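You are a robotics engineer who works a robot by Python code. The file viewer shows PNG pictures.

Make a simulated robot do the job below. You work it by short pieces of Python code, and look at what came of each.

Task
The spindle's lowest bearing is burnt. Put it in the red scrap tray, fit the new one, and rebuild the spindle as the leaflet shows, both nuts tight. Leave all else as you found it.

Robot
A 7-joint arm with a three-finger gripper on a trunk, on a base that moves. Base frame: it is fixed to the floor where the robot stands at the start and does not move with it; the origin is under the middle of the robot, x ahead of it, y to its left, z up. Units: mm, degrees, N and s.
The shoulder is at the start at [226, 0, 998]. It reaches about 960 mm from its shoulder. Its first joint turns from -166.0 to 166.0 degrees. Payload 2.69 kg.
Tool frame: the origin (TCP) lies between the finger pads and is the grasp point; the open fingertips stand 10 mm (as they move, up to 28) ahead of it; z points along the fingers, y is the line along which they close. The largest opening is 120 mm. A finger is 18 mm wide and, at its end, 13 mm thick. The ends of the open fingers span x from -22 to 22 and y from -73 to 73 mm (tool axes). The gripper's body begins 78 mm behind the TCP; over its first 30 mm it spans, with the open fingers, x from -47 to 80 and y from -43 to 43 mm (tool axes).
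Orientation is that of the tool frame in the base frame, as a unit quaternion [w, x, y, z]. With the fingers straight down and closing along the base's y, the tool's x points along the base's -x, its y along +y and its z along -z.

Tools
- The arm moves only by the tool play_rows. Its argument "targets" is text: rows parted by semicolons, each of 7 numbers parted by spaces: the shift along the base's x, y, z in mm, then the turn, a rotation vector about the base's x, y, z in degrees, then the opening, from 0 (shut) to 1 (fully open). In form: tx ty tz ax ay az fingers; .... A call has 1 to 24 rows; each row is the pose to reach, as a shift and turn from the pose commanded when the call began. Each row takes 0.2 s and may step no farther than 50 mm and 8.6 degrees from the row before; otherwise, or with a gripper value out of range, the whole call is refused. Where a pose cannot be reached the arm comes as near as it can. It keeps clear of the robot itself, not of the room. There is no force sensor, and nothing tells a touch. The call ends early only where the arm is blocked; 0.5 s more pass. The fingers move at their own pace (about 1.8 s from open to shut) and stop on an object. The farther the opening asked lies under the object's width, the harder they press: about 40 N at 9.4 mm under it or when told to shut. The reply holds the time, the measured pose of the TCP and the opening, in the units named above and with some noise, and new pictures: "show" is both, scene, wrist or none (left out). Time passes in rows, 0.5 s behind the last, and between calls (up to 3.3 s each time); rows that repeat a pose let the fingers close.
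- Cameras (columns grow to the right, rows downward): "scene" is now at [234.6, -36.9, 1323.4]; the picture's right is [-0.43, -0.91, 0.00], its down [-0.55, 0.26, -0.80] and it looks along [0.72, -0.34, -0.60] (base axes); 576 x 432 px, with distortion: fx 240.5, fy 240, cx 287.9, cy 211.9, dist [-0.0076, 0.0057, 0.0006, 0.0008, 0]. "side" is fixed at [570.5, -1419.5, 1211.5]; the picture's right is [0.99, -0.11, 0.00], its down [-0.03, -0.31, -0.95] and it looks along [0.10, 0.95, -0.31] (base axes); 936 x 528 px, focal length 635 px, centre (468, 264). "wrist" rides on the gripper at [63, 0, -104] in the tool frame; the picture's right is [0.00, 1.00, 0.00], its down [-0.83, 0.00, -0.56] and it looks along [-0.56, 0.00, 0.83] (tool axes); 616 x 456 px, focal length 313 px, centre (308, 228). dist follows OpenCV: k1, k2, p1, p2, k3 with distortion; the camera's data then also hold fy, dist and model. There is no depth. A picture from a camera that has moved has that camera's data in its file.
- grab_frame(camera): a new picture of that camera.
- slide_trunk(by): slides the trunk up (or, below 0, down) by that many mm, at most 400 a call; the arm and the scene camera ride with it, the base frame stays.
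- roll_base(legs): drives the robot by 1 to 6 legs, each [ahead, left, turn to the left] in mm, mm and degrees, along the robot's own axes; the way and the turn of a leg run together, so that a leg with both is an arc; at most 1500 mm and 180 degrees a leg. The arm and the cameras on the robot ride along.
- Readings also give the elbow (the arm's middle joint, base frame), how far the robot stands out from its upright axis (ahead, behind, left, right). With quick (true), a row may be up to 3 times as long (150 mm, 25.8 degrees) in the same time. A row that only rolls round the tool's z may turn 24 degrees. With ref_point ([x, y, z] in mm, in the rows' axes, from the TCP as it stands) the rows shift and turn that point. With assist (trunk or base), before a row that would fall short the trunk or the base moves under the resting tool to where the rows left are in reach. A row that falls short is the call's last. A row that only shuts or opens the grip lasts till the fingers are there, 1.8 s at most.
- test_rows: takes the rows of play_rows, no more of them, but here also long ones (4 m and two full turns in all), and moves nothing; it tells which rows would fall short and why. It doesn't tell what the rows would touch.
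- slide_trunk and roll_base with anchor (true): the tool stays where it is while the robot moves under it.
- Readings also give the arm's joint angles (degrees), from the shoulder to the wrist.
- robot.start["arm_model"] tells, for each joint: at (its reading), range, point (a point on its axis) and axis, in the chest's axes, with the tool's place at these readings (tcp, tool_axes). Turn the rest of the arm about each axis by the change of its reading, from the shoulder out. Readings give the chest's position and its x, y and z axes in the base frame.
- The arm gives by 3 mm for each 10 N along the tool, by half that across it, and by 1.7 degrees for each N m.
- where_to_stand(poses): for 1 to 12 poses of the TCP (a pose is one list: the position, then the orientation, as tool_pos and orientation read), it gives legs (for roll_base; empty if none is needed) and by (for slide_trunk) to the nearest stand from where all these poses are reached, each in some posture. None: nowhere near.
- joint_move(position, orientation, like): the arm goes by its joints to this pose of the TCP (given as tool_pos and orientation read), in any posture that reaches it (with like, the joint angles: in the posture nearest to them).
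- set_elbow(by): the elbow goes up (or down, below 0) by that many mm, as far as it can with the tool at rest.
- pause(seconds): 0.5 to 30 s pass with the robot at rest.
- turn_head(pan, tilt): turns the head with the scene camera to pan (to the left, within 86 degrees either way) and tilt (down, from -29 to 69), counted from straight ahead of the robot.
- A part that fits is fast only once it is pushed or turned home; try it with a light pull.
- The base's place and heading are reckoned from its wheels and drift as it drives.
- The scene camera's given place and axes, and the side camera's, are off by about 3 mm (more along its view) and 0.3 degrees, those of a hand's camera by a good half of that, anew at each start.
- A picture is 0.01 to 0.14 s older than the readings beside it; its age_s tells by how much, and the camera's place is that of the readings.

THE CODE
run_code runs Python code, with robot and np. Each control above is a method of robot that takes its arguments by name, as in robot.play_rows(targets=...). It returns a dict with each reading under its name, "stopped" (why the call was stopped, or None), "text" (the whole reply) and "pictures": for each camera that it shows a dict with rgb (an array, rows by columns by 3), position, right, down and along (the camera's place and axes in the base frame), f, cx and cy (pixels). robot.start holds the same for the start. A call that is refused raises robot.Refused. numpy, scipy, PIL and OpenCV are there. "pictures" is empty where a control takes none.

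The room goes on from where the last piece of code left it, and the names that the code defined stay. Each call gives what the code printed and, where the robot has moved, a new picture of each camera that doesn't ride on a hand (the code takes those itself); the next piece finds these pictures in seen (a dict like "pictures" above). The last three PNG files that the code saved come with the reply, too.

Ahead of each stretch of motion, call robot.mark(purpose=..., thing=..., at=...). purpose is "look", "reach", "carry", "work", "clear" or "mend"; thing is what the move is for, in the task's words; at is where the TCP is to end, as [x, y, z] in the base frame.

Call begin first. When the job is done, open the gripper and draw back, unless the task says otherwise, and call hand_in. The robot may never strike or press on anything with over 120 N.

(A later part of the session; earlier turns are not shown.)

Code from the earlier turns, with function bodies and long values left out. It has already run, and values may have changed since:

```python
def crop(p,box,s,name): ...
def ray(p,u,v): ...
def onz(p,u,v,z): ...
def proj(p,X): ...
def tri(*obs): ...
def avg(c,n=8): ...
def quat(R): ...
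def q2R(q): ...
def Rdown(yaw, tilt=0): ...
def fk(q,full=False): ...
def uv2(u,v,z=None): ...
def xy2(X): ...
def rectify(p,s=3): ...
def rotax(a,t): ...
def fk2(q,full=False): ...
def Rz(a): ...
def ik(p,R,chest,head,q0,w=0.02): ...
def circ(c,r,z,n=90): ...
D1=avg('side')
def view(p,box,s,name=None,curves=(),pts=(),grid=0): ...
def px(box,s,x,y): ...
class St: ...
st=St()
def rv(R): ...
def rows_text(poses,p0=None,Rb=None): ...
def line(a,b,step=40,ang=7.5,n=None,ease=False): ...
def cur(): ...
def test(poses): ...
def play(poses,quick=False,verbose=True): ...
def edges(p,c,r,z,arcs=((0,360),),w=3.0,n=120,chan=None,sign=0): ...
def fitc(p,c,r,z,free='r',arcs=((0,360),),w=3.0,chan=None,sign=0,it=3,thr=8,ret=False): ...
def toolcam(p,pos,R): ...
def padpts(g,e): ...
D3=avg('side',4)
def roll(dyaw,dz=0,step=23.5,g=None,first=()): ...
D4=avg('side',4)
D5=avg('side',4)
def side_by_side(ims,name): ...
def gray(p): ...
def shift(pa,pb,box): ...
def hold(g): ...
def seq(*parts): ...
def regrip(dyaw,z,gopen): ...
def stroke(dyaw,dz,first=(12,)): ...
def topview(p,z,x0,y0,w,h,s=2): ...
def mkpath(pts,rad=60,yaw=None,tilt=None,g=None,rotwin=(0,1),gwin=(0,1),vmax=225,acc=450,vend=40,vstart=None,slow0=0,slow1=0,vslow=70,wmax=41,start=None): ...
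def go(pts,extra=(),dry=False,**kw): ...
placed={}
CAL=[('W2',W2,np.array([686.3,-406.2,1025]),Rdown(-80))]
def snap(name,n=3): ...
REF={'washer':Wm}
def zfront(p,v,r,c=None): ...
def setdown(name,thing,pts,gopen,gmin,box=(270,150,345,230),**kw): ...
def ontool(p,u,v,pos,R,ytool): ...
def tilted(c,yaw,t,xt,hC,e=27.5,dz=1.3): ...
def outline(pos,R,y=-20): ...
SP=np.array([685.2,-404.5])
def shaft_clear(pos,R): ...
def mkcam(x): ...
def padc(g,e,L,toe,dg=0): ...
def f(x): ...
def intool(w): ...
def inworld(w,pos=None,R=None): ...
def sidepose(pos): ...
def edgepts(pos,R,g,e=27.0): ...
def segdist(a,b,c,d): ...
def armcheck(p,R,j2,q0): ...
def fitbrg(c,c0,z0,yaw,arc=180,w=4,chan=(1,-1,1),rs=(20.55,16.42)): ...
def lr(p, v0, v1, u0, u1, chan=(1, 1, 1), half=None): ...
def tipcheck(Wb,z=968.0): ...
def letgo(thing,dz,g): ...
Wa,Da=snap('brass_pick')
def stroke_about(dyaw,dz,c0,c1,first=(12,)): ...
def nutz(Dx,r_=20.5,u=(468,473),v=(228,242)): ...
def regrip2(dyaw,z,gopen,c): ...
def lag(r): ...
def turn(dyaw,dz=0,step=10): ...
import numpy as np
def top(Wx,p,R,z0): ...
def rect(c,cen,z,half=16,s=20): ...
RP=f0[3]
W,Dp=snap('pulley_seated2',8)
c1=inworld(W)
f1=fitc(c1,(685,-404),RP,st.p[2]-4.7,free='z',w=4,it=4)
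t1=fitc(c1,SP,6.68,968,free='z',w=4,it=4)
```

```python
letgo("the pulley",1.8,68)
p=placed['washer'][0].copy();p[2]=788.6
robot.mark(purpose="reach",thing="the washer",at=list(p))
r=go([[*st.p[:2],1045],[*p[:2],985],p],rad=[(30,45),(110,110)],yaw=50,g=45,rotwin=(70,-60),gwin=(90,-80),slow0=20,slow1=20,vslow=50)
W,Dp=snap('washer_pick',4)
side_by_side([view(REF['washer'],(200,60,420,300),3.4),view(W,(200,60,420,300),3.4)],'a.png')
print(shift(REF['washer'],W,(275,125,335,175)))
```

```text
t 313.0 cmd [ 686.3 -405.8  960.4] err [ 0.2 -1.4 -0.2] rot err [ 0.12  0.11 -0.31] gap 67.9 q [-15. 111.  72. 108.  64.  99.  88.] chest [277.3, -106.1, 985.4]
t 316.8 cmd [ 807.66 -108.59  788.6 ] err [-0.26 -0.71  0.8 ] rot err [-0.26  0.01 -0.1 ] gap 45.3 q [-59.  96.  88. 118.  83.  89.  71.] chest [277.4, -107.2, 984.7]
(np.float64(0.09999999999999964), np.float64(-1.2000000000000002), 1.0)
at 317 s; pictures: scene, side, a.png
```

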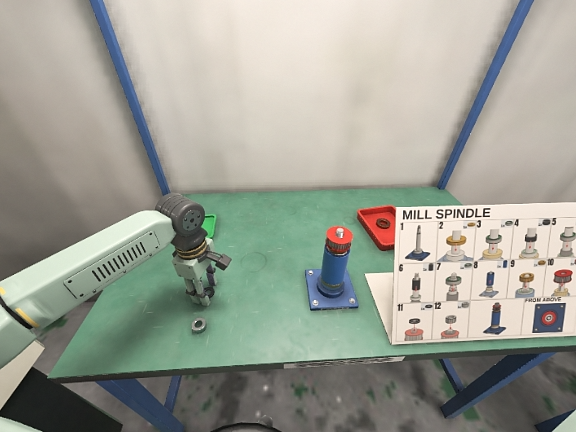

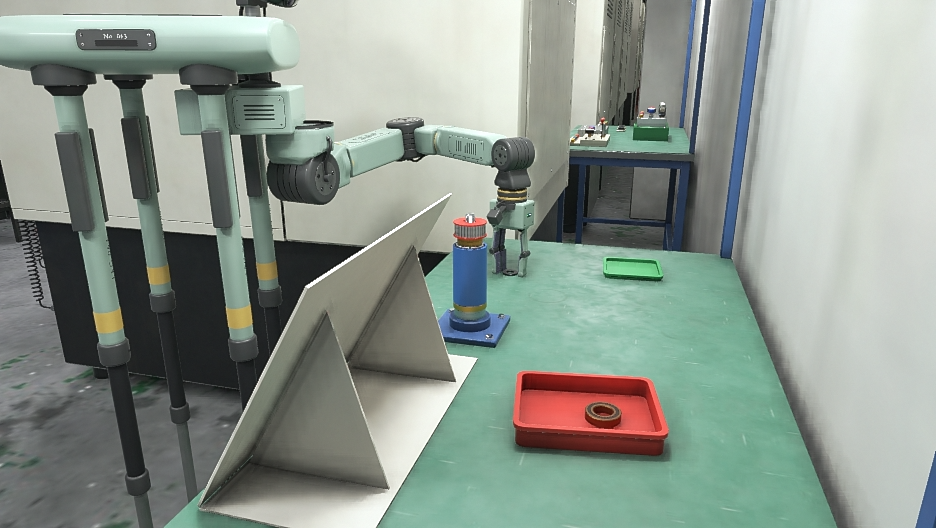

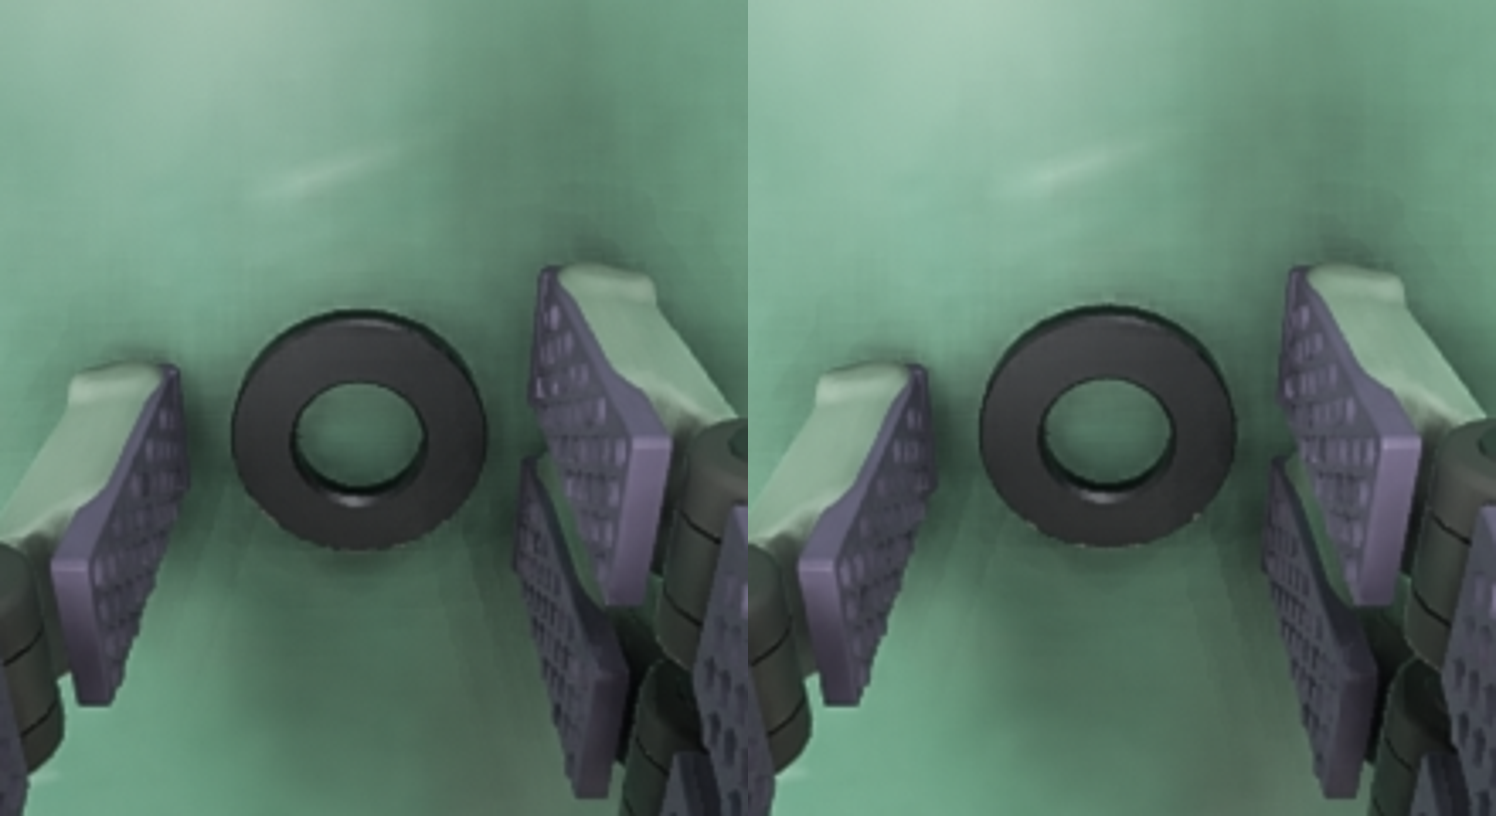

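```python
r=play([(st.p+[0,0,-0.4],st.R,20)])
hover=np.array([685.2,-405.2,1003.])
robot.mark(purpose="carry",thing="the washer",at=[685.2,-405.2,984.5])
r=go([[*st.p[:2],1000],[hover[0],hover[1],1048],hover],rad=[(120,100),(60,28)],yaw=90,rotwin=(60,-50),vmax=210,slow0=12,slow1=30,vslow=60,acc=400)
W,Dp=snap('washer_over',8)
c1=inworld(W)
print('washer',fitc(c1,SP,17,st.p[2]-25,free='z',w=5,it=4))
side_by_side([view(W,(220,70,390,290),4),view(Dp,(430,160,510,270),8)],'a.png')
```

```text
t 317.7 cmd [ 807.66 -108.59  788.2 ] err [-0.56 -0.61  1.4 ] rot err [-0.15  0.06 -0.1 ] gap 33.1 q [-59.  96.  88. 118.  83.  89.  71.] chest [277.4, -107.2, 984.6]
t 321.5 cmd [ 685.2 -405.2 1003. ] err [-1.2 -0.9 -0.8] rot err [ 0.08  0.08 -0.32] gap 33.1 q [-15. 116.  71. 104.  60. 100.  -6.] chest [276.5, -107.6, 987.6]
washer [ 684.66 -407.76  982.15   17.      0.17    0.66]
at 321 s; pictures: scene, side, a.png
```

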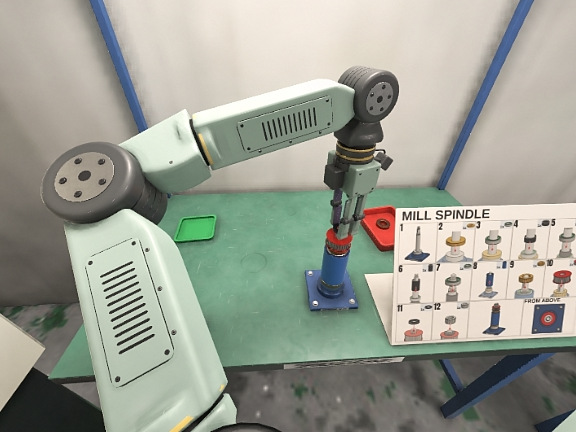

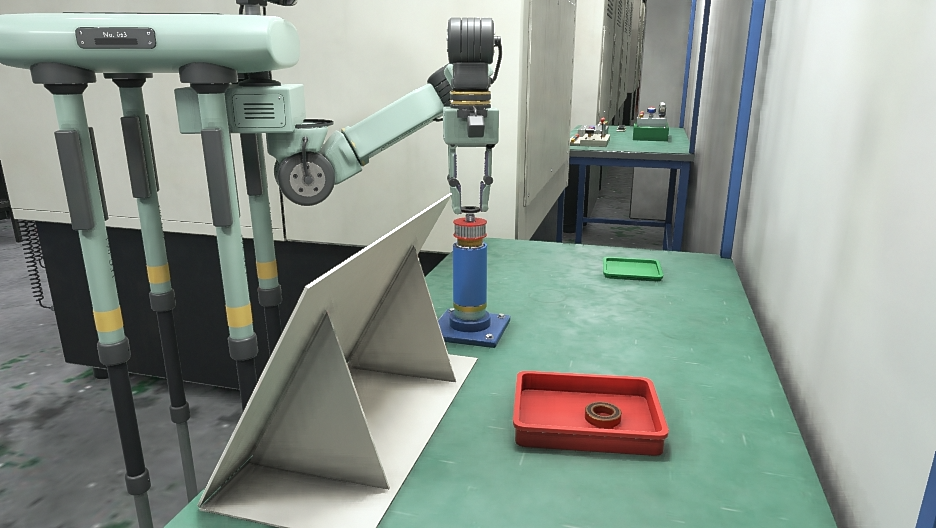

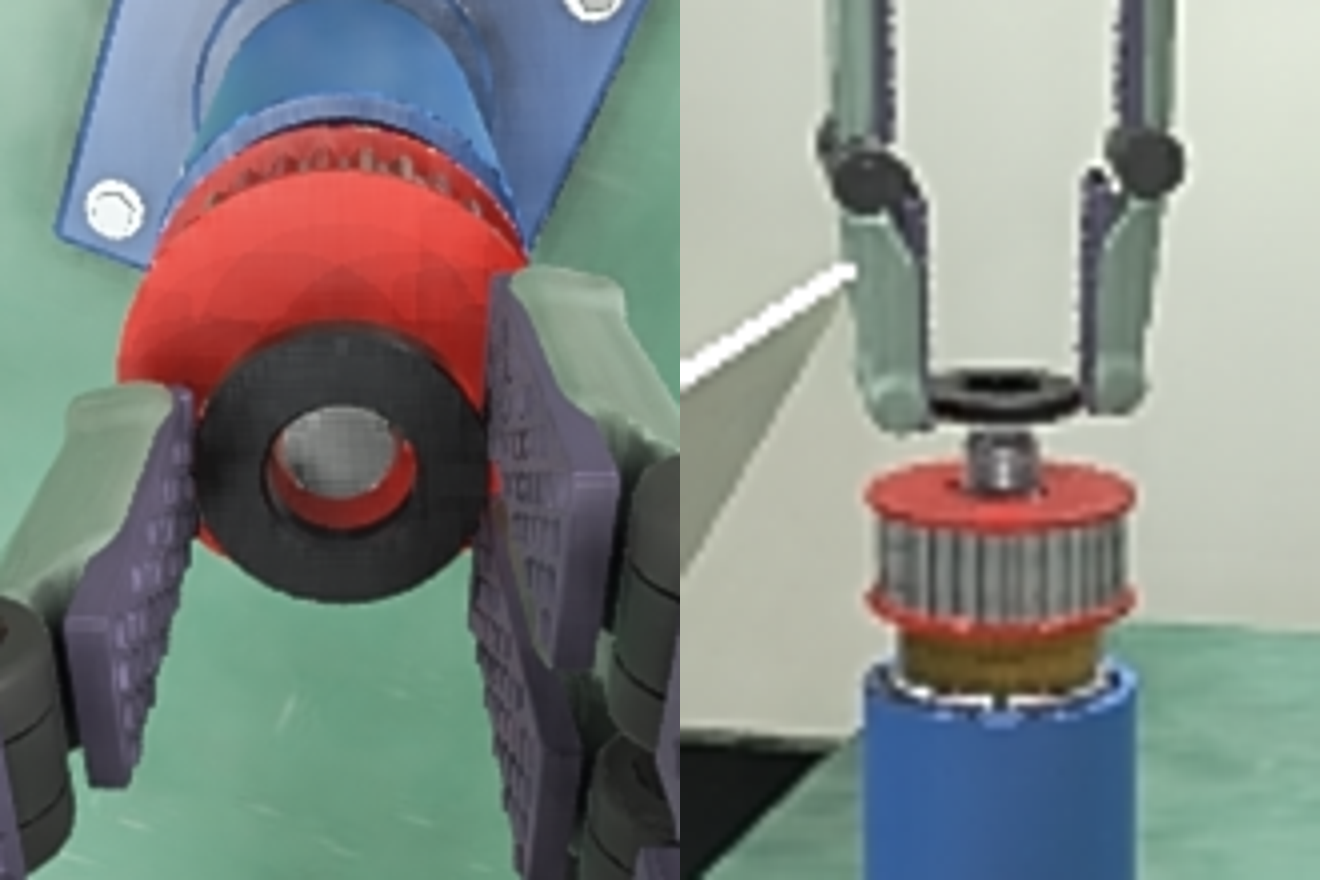

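```python
W=avg('wrist',12);c1=inworld(W);Dp=avg('side',16)
for z in (977.5,978.3,979.5):
    o=fitc(c1,(684.7,-405),17.5,z,free='r',arcs=((20,160),),w=4,it=4);i=fitc(c1,(684.7,-405),9.3,z,free='r',arcs=((185,355),),w=3,it=4);print(z,o,i)
ob=fitc(c1,(684.7,-405),17.5,974.3,free='r',arcs=((215,325),),w=3,it=4);print('bottom outer',ob)
print('pulley',fitc(c1,SP,RP,955.5,free='z',arcs=((200,340),),w=4,it=4),fitc(c1,SP,RP,955.5,free='',arcs=((200,340),),w=4,it=4))
print('tip',fitc(c1,SP,6.68,968.2,free='',arcs=((0,180),),w=3,it=4))
o=fitc(c1,(684.7,-405),17.5,978.3,free='r',arcs=((20,160),),w=4,it=4)
side_by_side([view(c1,(250,130,360,240),7,curves=[circ(o[:2],o[3],978.3),circ(o[:2],9.3,978.3),circ(o[:2],o[3],974.3)]),view(Dp,(452,198,488,226),20)],'a.png')
print([ (v,zfront(Dp,v,17.5)) for v in (208,209,210,211,212,213)])
```

```text
977.5 [ 684.72 -405.04  977.5    17.35    0.06    0.91] [ 684.63 -404.96  977.5     8.44    0.05    0.84]
978.3 [ 684.71 -405.43  978.3    17.22    0.06    0.91] [ 684.61 -405.38  978.3     8.38    0.05    0.84]
979.5 [ 684.71 -406.06  979.5    17.08    0.06    0.91] [ 684.62 -405.97  979.5     8.32    0.05    0.86]
bottom outer [ 684.73 -405.82  974.3    16.32    0.07    0.89]
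pulley [ 685.07 -404.29  954.35   28.34    0.12    0.82] [ 684.97 -404.58  955.5    28.34    0.14    0.8 ]
tip [ 685.12 -403.7   968.2     6.68    0.13    0.72]
[(208, 982.2), (209, 980.6), (210, 978.9), (211, 977.3), (212, 975.6), (213, 974.0)]
at 321 s; pictures: a.png
```

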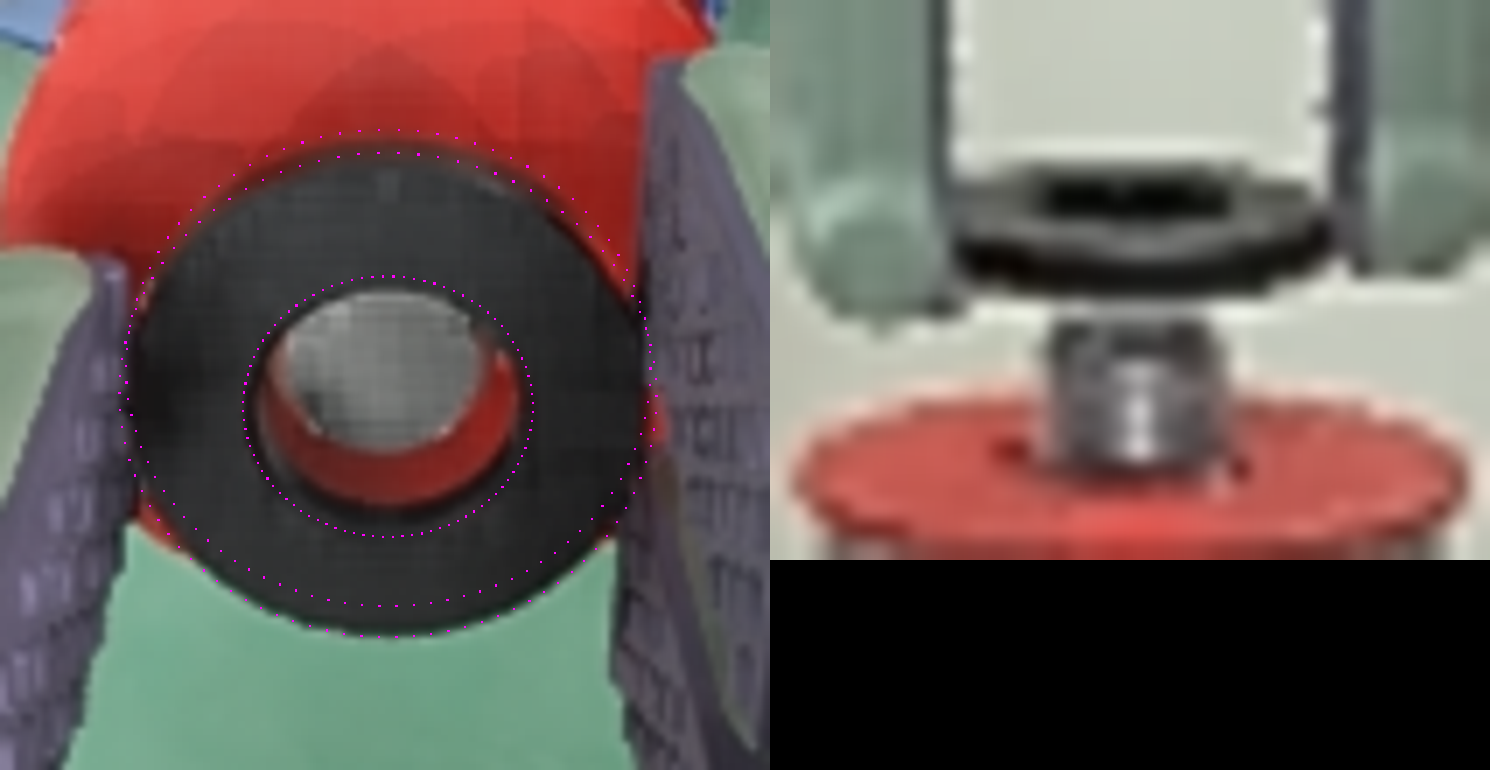

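```python
r=go([[685.4,-404.3,1000],[685.4,-404.3,992.5]],rad=2,vmax=25,vslow=25,vend=20)
W,Dp=snap('washer_in',8);c1=inworld(W)
print('tip',fitc(c1,SP,6.68,968.2,free='z',w=3,it=4))
print('washer',fitc(c1,(684.9,-404.5),17.22,st.p[2]-24.7,free='',arcs=((20,160),),w=4,it=4))
side_by_side([view(W,(250,130,360,240),7),view(Dp,(452,198,488,232),20)],'a.png')
```

```text
t 322.3 cmd [ 685.4 -404.3  992.5] err [0.  0.8 0.3] rot err [ 0.08 -0.08  0.16] gap 33.1 q [-16. 115.  71. 106.  60. 100.  -7.] chest [276.5, -107.6, 987.6]
tip [ 684.84 -404.17  968.19    6.68    0.05    1.  ]
washer [ 684.93 -404.6   967.8    17.22    0.11    0.98]
at 322 s; pictures: scene, side, a.png
```

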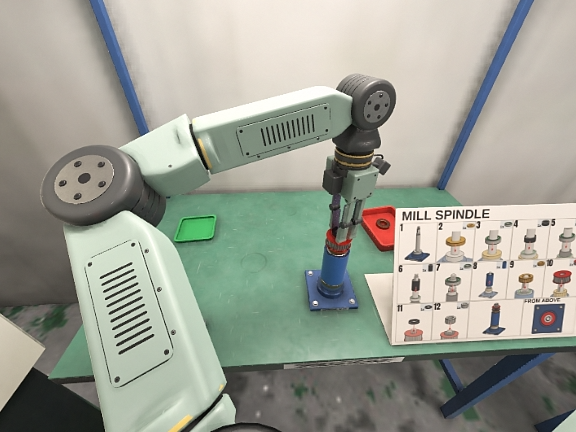

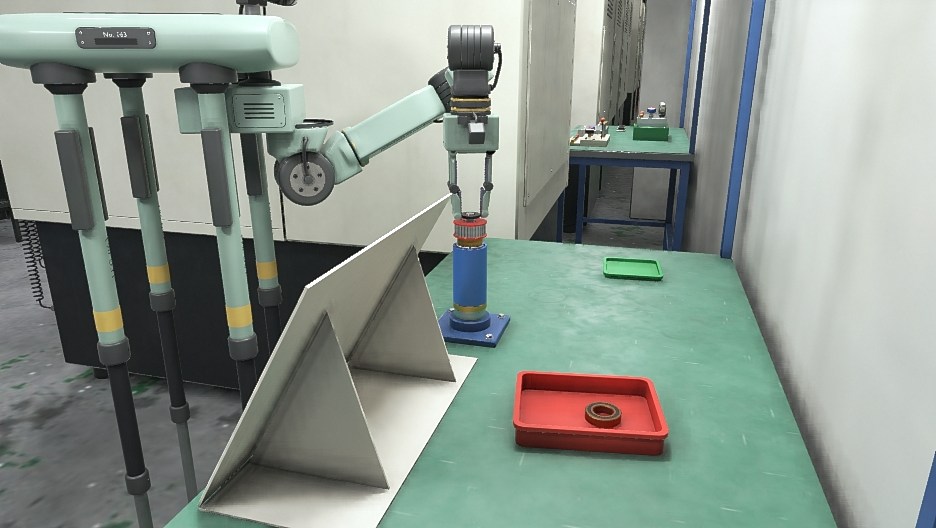

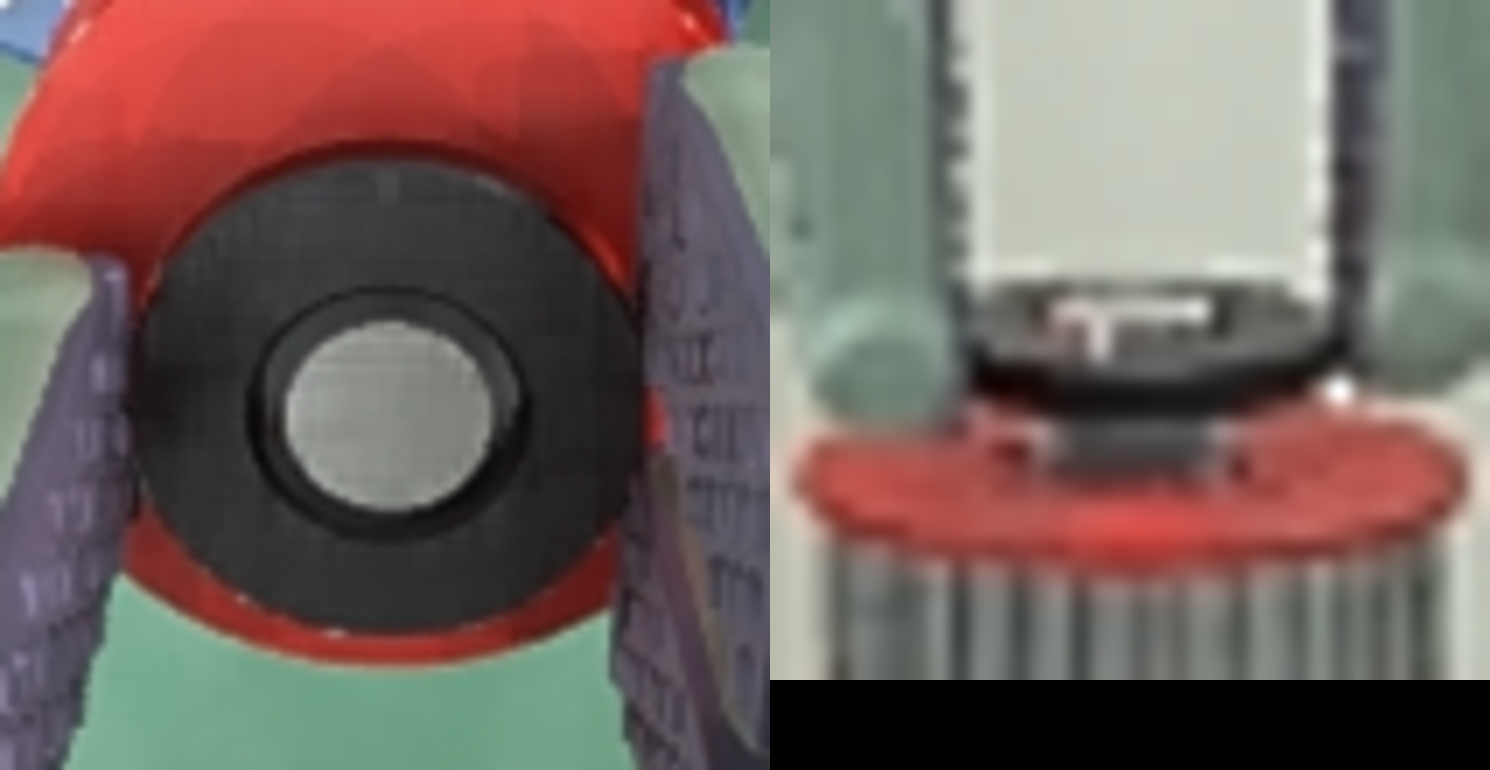

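```python
r=go([[685.3,-404.3,983.8]],vmax=30,vslow=30,vend=20)
W,Dw=snap('washer_seated2',6);c1=inworld(W)
t=fitc(c1,SP,6.68,968.2,free='z',w=3,it=4);print('tip',t)
side_by_side([view(W,(250,130,360,240),7),view(Dw,(452,198,488,232),20)],'a.png')
if abs(r['tool_pos'][2]-st.p[2])<2.8 and t[2]>966:
    letgo("the washer",1.0,44)
    p=placed['topnut'][0].copy();p[2]=790.2
    robot.mark(purpose="reach",thing="the top nut",at=list(p))
    r=go([[*st.p[:2],1045],[*p[:2],985],p],rad=[(30,45),(110,110)],yaw=190,g=44,rotwin=(40,-60),gwin=(90,-80),slow0=15,slow1=20,vslow=50)
    W,Dp=snap('topnut_pick',6)
    view(W,(200,60,420,300),3.4,'b.png')
    view(Dp,(440,190,500,270),10,'c.png')
```

```text
t 322.9 cmd [ 685.3 -404.3  983.8] err [0.3 0.2 1.5] rot err [0.08 0.08 0.16] gap 33.1 q [-16. 115.  72. 106.  61.  99.  -7.] chest [276.4, -107.4, 987.7]
tip [ 684.7  -403.8   966.32    6.68    0.05    0.95]
t 323.6 cmd [ 685.3 -404.3  984.8] err [0.2 0.1 0.1] rot err [0.   0.   0.16] gap 43.8 q [-16. 115.  72. 106.  61.  99.  -7.] chest [276.4, -107.5, 987.6]
t 327.9 cmd [724.13 -75.08 790.2 ] err [ 1.07 -0.62  0.  ] rot err [ 0.12 -0.1  -0.02] gap 43.8 q [-72. 105.  89. 133.  79.  80. -70.] chest [277.4, -106.2, 986.1]
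at 328 s; pictures: scene, side, a.png, b.png, c.png
```

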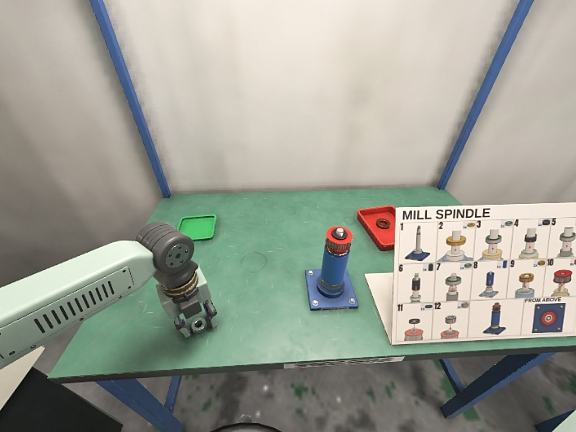

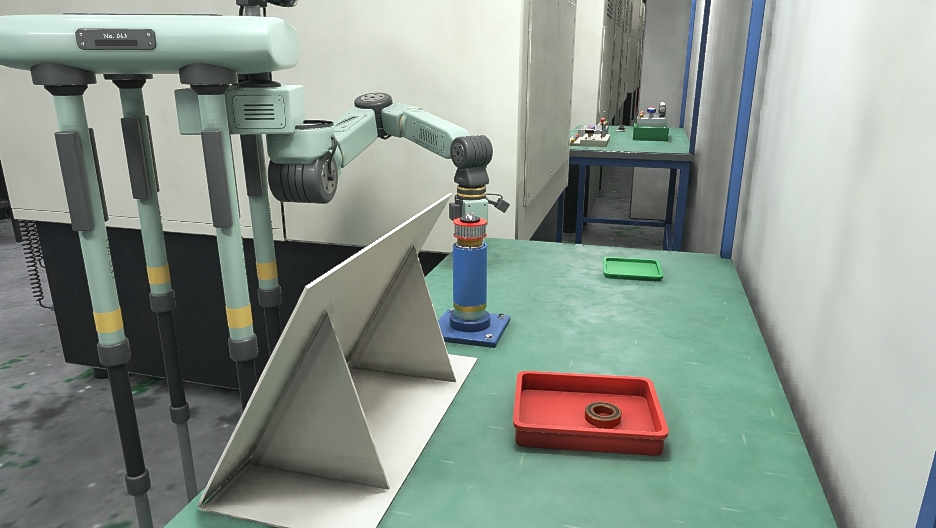

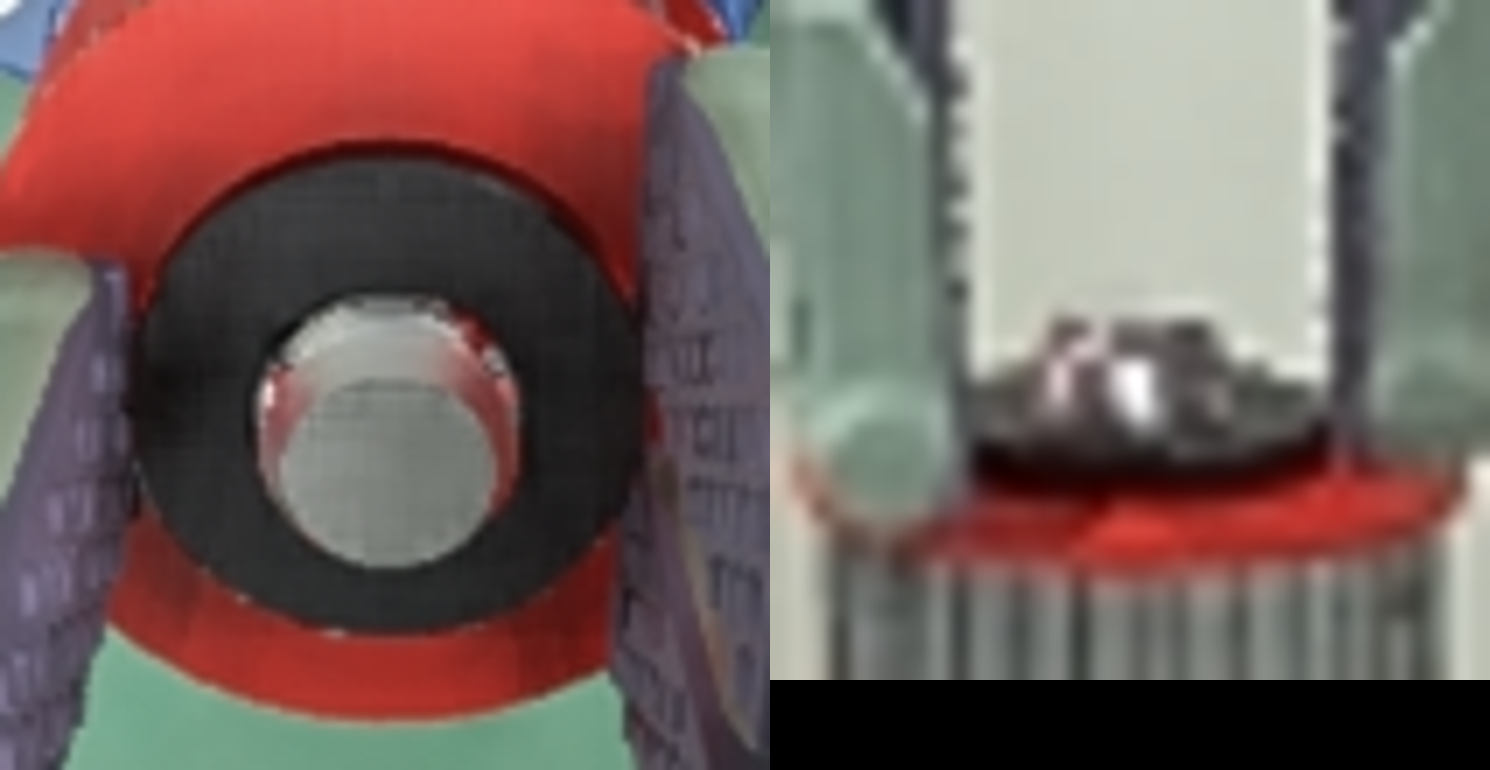

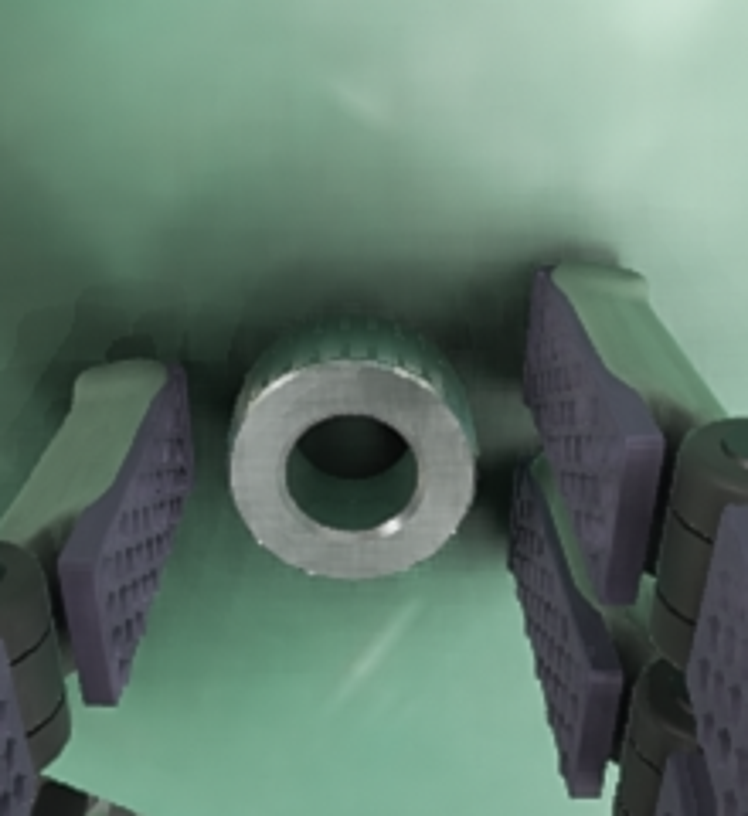

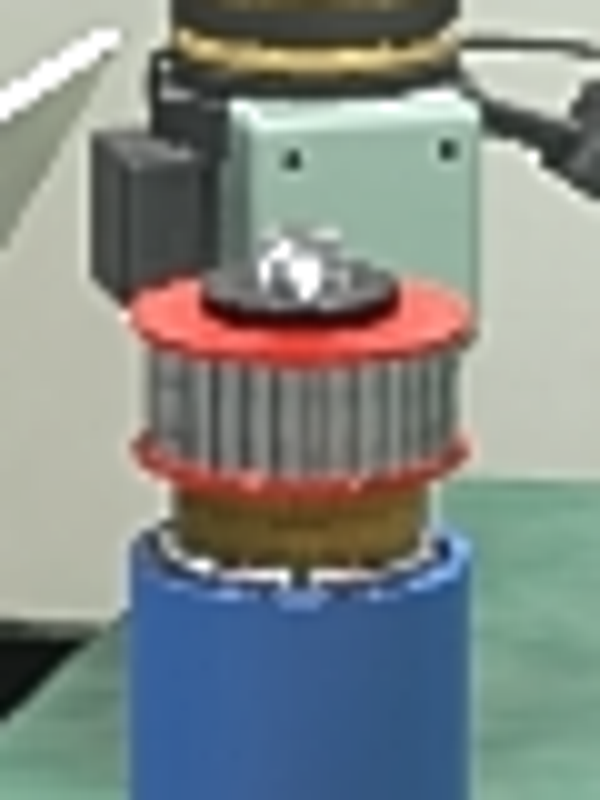

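```python
W=avg('wrist',10);c1=inworld(W);Dp=avg('side',16)
for z in (777,778,779):
    print(z,fitc(c1,st.p[:2],15.0,z,free='r',w=5,it=4),fitc(c1,st.p[:2],8.3,z,free='r',arcs=((290,430),),w=4,it=4))
print([ (c[0],c[2]) for c in CAL[:16]])
side_by_side([view(X,(450,200,490,250),7) for X in (D3,D4,D5,Da,Dp)],'a.png')
```

```text
777 [724.84 -74.77 777.    15.22   0.13   0.86] [725.07 -74.63 777.     8.14   0.04   1.  ]
778 [725.39 -74.68 778.    15.09   0.13   0.87] [725.63 -74.54 778.     8.05   0.04   1.  ]
779 [725.93 -74.6  779.    14.95   0.13   0.87] [726.18 -74.46 779.     7.97   0.04   1.  ]
[('W2', array([ 686.3, -406.2, 1025. ])), ('washer_pre', array([ 685.7, -405. ,  984.5])), ('pulley_pre', array([ 685.7, -405. ,  958.5])), ('pulley_hover', array([ 685.7, -405. , 1003. ])), ('brass_pre', array([ 685.7, -405. ,  949.5])), ('housing_pre', array([ 685.1, -405. ,  909. ])), ('housing_hover', array([ 685.1, -405. , 1072. ])), ('A_pre', array([ 685.1, -405. ,  935. ])), ('A_hover', array([ 685.1, -405. , 1005. ])), ('sleeve_pre', array([ 685.1, -404.5,  906. ])), ('B_pre', array([ 679.98, -403.95,  878.37])), ('B_hover', array([ 679.98, -404.25, 1013.37])), ('spacer_pre', array([ 677.03, -403.84,  864.48])), ('spacer_hover', array([ 677.03, -403.84, 1017.48])), ('burnt_pre', array([ 677.42, -403.86,  852.21])), ('burnt_grip', array([ 677.42, -403.86,  850.21]))]
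at 328 s; pictures: a.png
```

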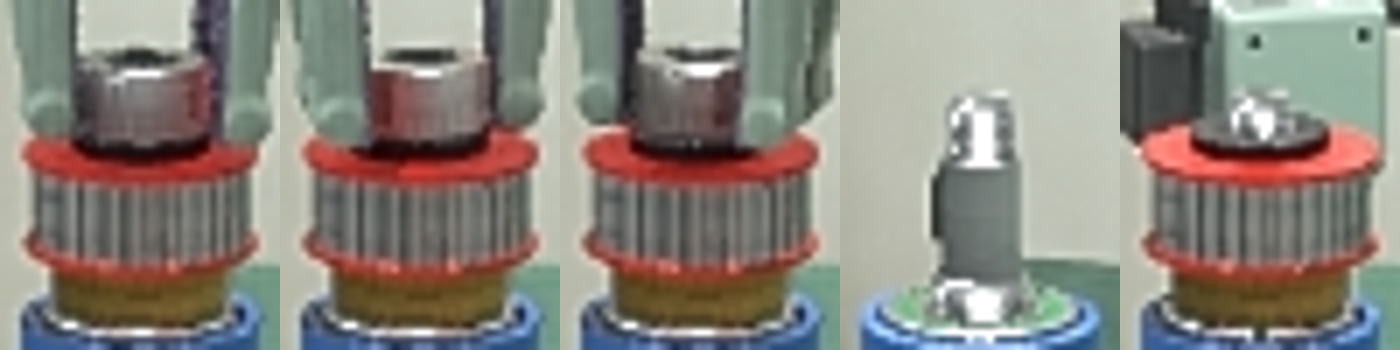

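```python
r=play([(st.p+[0.9,0.1,0],st.R,0)])
hover=np.array([685.2,-404.8,1004.5])
robot.mark(purpose="carry",thing="the top nut",at=[685.2,-404.8,995])
r=go([[*st.p[:2],1000],[hover[0],hover[1],1048],hover],rad=[(120,100),(60,28)],yaw=248,rotwin=(60,-50),vmax=210,slow0=12,slow1=30,vslow=60,acc=400)
W,Dp=snap('topnut_over',10)
c1=inworld(W)
zt=st.p[2]-12.6
print('nut',fitc(c1,SP,15.15,zt,free='z',w=4,it=4),fitc(c1,SP,8.1,zt,free='r',w=4,it=4))
print('pulley',fitc(c1,SP,RP,955.5,free='',arcs=((0,140),),w=4,it=4),fitc(c1,SP,RP,955.5,free='z',arcs=((-10,150),),w=4,it=4))
side_by_side([view(W,(220,70,390,290),4),view(Dp,(430,160,510,270),8)],'a.png')
```

```text
t 328.8 cmd [725.03 -74.98 790.2 ] err [ 1.07 -0.42  0.4 ] rot err [ 0.12 -0.1  -0.02] gap 30.0 q [-72. 105.  89. 133.  79.  80. -70.] chest [277.5, -106.2, 986.0]
t 332.7 cmd [ 685.2 -404.8 1004.5] err [-1.2 -1.8 -0.3] rot err [0.13 0.22 0.08] gap 30.0 q [ -16.  119.   72.  104.   57.   98. -163.] chest [277.0, -106.1, 985.8]
nut [ 685.69 -405.09  990.93   15.15    0.1     0.9 ] [ 685.95 -404.57  991.9     9.15    0.09    0.86]
pulley [ 685.74 -404.78  955.5    28.34    0.17    0.77] [ 685.49 -405.32  952.76   28.34    0.14    0.89]
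at 333 s; pictures: scene, side, a.png
```

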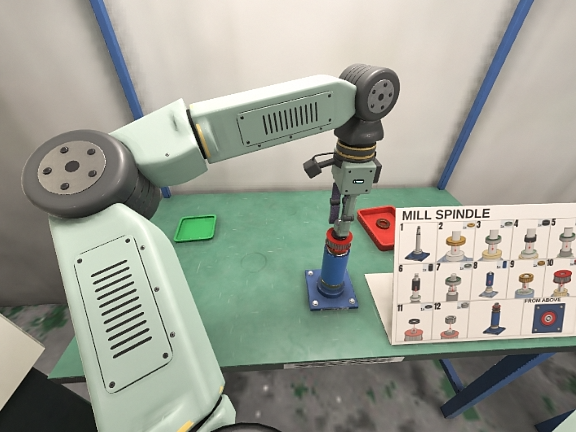

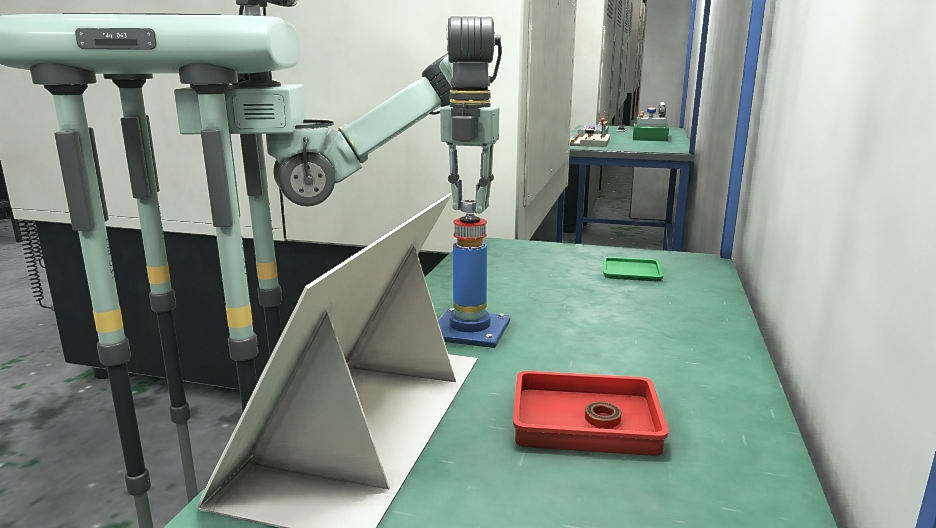

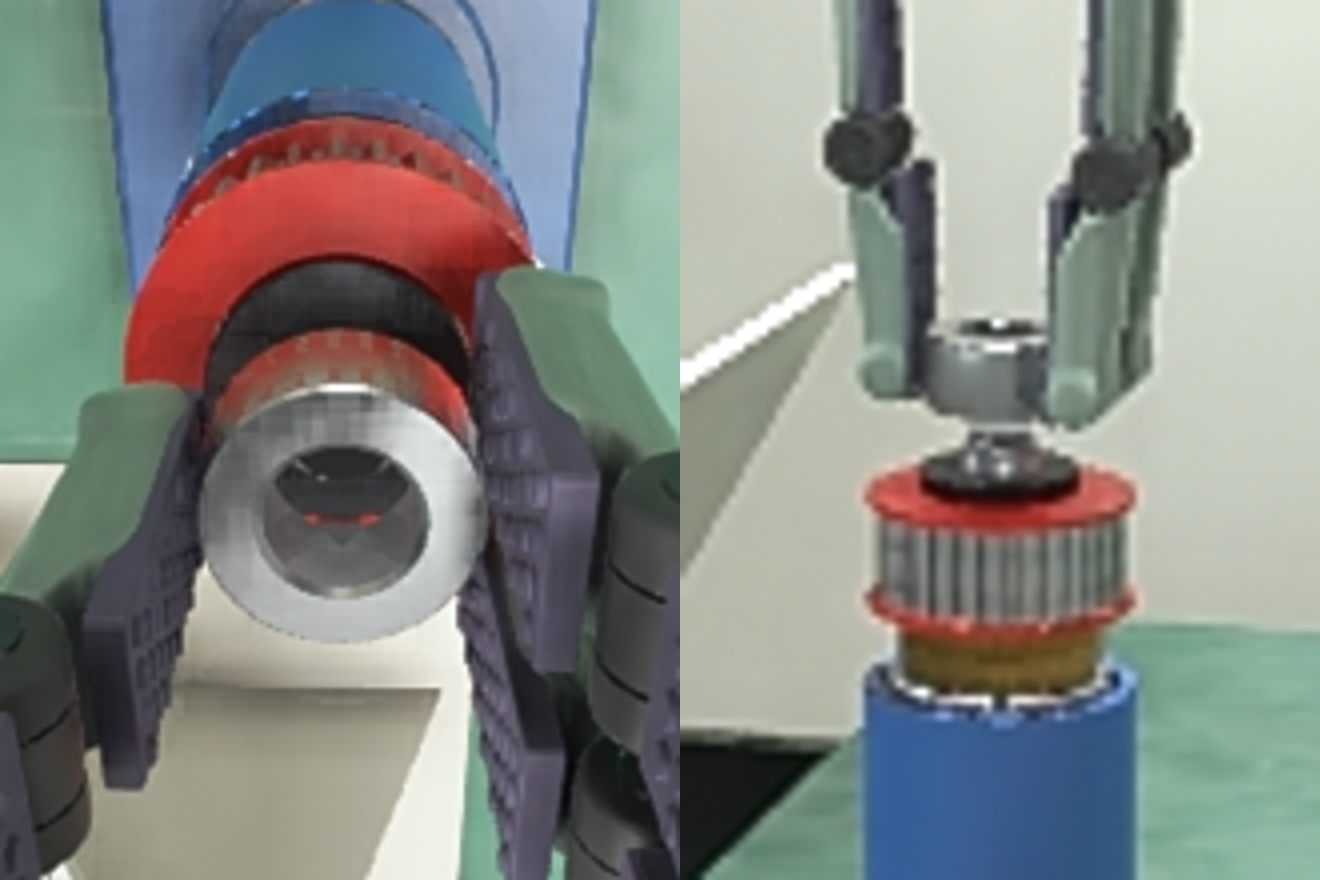

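```python
r=go([[684.9,-405.1,1001],[684.9,-405.1,994.6]],rad=2,vmax=22,vslow=22,vend=18)
W,Dp=snap('topnut_on',10)
c1=inworld(W)
zt=st.p[2]-12.8
print('nut',fitc(c1,SP,15.15,zt,free='z',w=4,it=4),fitc(c1,SP,9.15,zt,free='z',w=3,it=4))
print('pulley',fitc(c1,SP,RP,955.5,free='',arcs=((0,140),),w=4,it=4),fitc(c1,SP,RP,955.5,free='z',arcs=((-10,150),),w=4,it=4))
side_by_side([view(W,(240,110,370,250),4),view(Dp,(450,195,490,235),12),view(D3,(450,195,490,235),12)],'a.png')
```

```text
t 333.5 cmd [ 684.9 -405.1  994.6] err [-0.8  0.7  2.8] rot err [0.19 0.13 0.08] gap 30.0 q [ -17.  119.   73.  105.   57.   97. -163.] chest [276.7, -105.8, 986.0]
nut [ 685.51 -404.87  981.2    15.15    0.1     0.85] [ 685.52 -404.99  981.18    9.15    0.09    0.9 ]
pulley [ 685.43 -404.95  955.5    28.34    0.16    0.68] [ 684.71 -406.49  948.29   28.34    0.18    0.84]
at 334 s; pictures: scene, side, a.png
```

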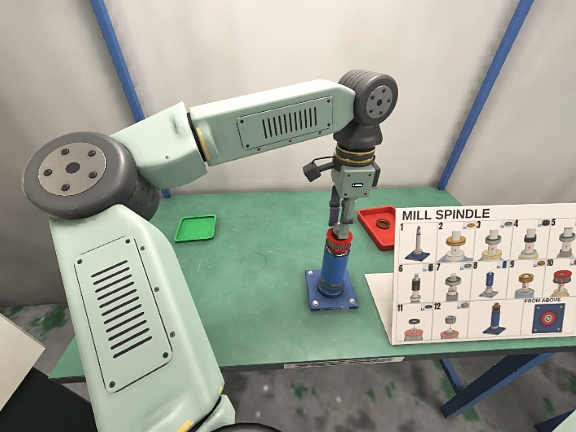

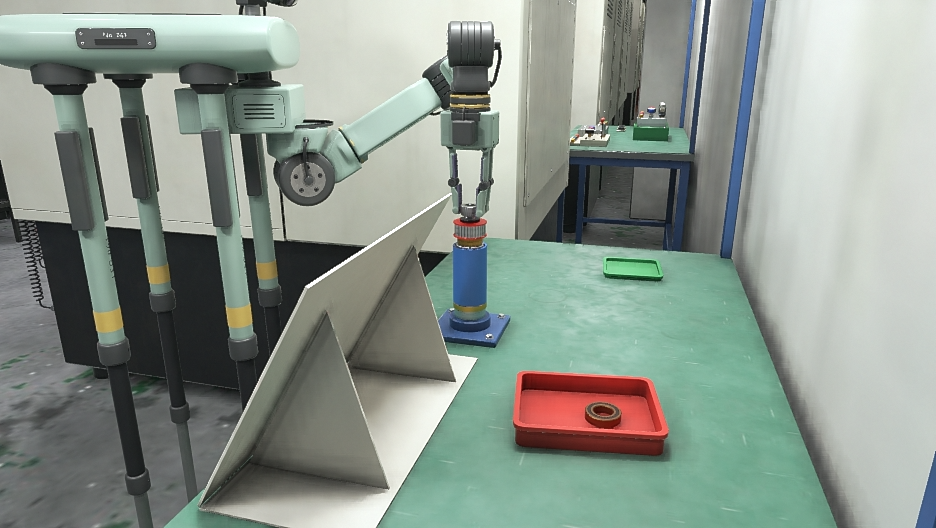

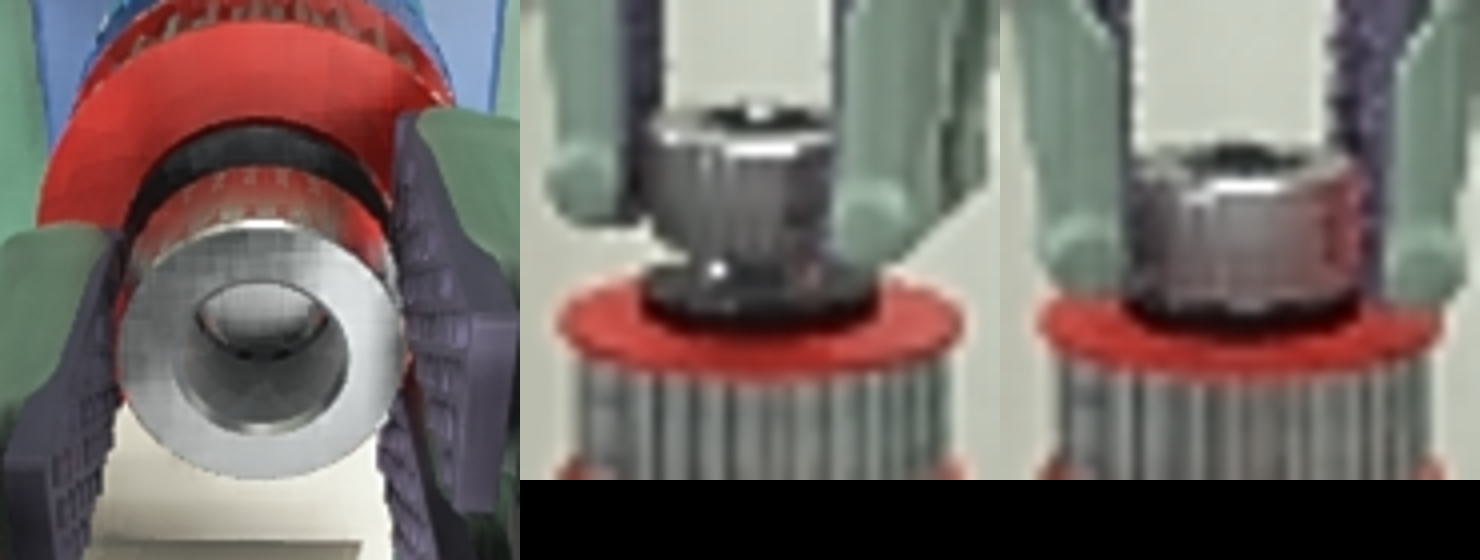

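```python
robot.mark(purpose="work",thing="the top nut",at=[685.2,-404.8,990])
D_on=Dp
r=stroke_about(-336,-1.0,np.array([685.3,-405.0]),np.array([685.1,-404.8]))
W,Dp=snap('topnut_s1',10)
def nuttop(X):
    g=gray(X)[200:222,468:474].mean(1);return np.round(g)
for X in (D_on,Dp,D3): print(nuttop(X))
side_by_side([view(W,(240,110,370,250),3.4),view(D_on,(450,195,490,235),9),view(Dp,(450,195,490,235),9),view(D3,(450,195,490,235),9)],'a.png')
```

```text
t 337.0 cmd [ 684.78 -405.05  993.6 ] err [ 0.12 -1.05  2.7 ] rot err [0.08 0.24 0.27] gap 30.0 q [-11. 106.  64. 105.  66. 109. 167.] chest [277.4, -106.2, 985.8]
[198. 198. 204. 180. 111.  55. 165. 232.  96.  93.  97.  97.  87.  80.
  88.  81.  70.  57.  56.  62.  40.  21.]
[198. 198. 199. 207. 162. 114.  66. 180. 229. 127. 125. 127. 121. 113.
 110. 102. 103.  74.  56.  57.  46.  23.]
[199. 199. 198. 197. 198. 202. 191.  83.  49. 106. 244. 130. 128. 122.
 120. 111. 102. 104.  98. 104.  77.  23.]
at 337 s; pictures: scene, side, a.png
```

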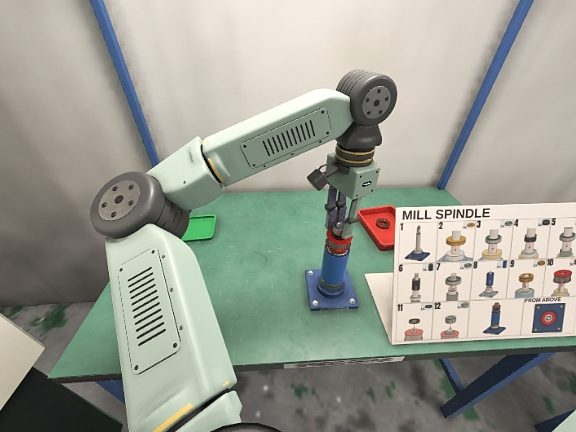

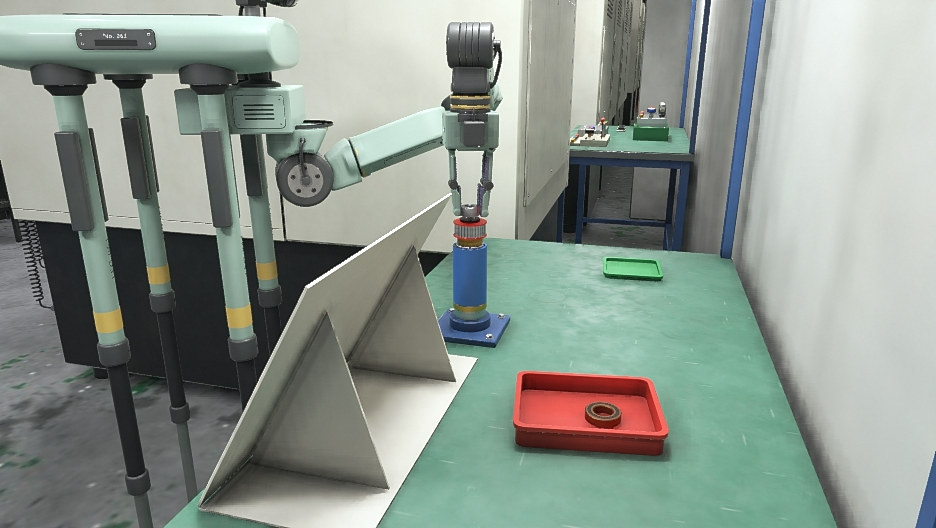

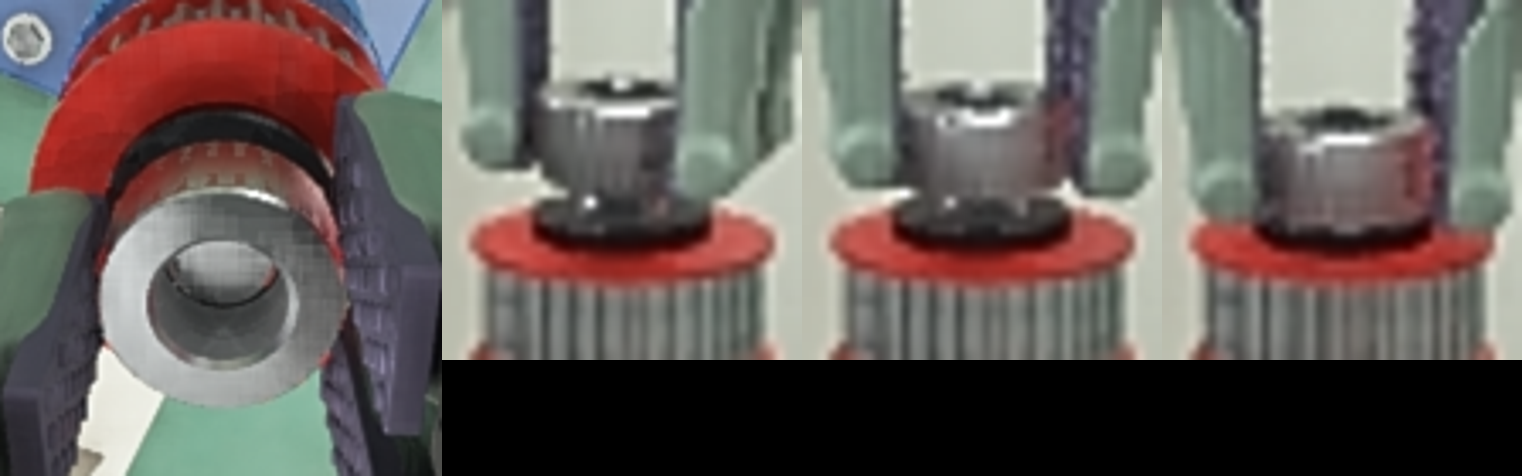

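```python
SPt=np.array([685.0,-404.8])
for z in (994.8,993.4,992.2):
    r=regrip2(336,z,41,SPt)
    r=stroke(-336,-1.5)
    Dp=avg('side',8);print(nuttop(Dp),'lag',round(lag(r),2))
    if r['stopped'] or lag(r)>0.7: break
W,Dp=snap('topnut_s4',12)
print(nuttop(D3))
side_by_side([view(W,(240,110,370,250),3.4),view(Dp,(450,195,490,235),12),view(D3,(450,195,490,235),12)],'a.png')
```

```text
t 341.7 cmd [ 685.  -404.8  994.8] err [-1.2  0.1  1.3] rot err [ 0.09  0.06 -0.17] gap 30.0 q [ -17.  119.   73.  105.   57.   97. -162.] chest [277.6, -106.4, 985.8]
t 345.1 cmd [ 685.  -404.8  993.3] err [-0.5  0.1  0.8] rot err [-0.16  0.16 -0.06] gap 30.0 q [-12. 106.  65. 105.  66. 108. 167.] chest [278.3, -105.0, 985.1]
[199. 199. 199. 203. 208.  89.  48.  78. 232. 135. 136. 136. 129. 122.
 117. 105. 100. 111.  75.  56.  46.  23.] lag -0.06
t 349.9 cmd [ 685.  -404.8  993.4] err [-0.4  0.4  0.2] rot err [0.09 0.06 0.08] gap 30.0 q [ -16.  118.   73.  105.   58.   97. -163.] chest [278.3, -105.0, 985.3]
t 353.4 cmd [ 685.  -404.8  991.9] err [ 0.5 -0.2  0. ] rot err [ 0.08  0.24 -0.06] gap 30.0 q [-11. 105.  64. 105.  67. 109. 166.] chest [278.4, -105.1, 984.8]
[199. 198. 198. 198. 205. 189.  51.  60.  68. 205. 137. 136. 132. 125.
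 122. 111. 105. 109. 114.  78.  52.  22.] lag -0.06
t 358.1 cmd [ 685.  -404.8  992.2] err [ 1.  -0.4  0. ] rot err [0.   0.   0.08] gap 30.0 q [ -17.  118.   73.  106.   58.   97. -163.] chest [278.3, -106.6, 987.8]
t 361.6 cmd [ 685.  -404.8  990.7] err [ 0.8 -0.6  0.8] rot err [ 0.08 -0.08 -0.06] gap 30.0 q [-12. 106.  65. 106.  67. 108. 167.] chest [277.5, -106.6, 985.3]
[199. 198. 197. 197. 198. 205. 173.  68.  53. 127. 238. 128. 125. 122.
 120. 112. 106. 109. 107. 118.  42.  20.] lag -0.06
[199. 199. 198. 197. 198. 202. 191.  83.  49. 106. 244. 130. 128. 122.
 120. 111. 102. 104.  98. 104.  77.  23.]
at 362 s; pictures: scene, side, a.png
```

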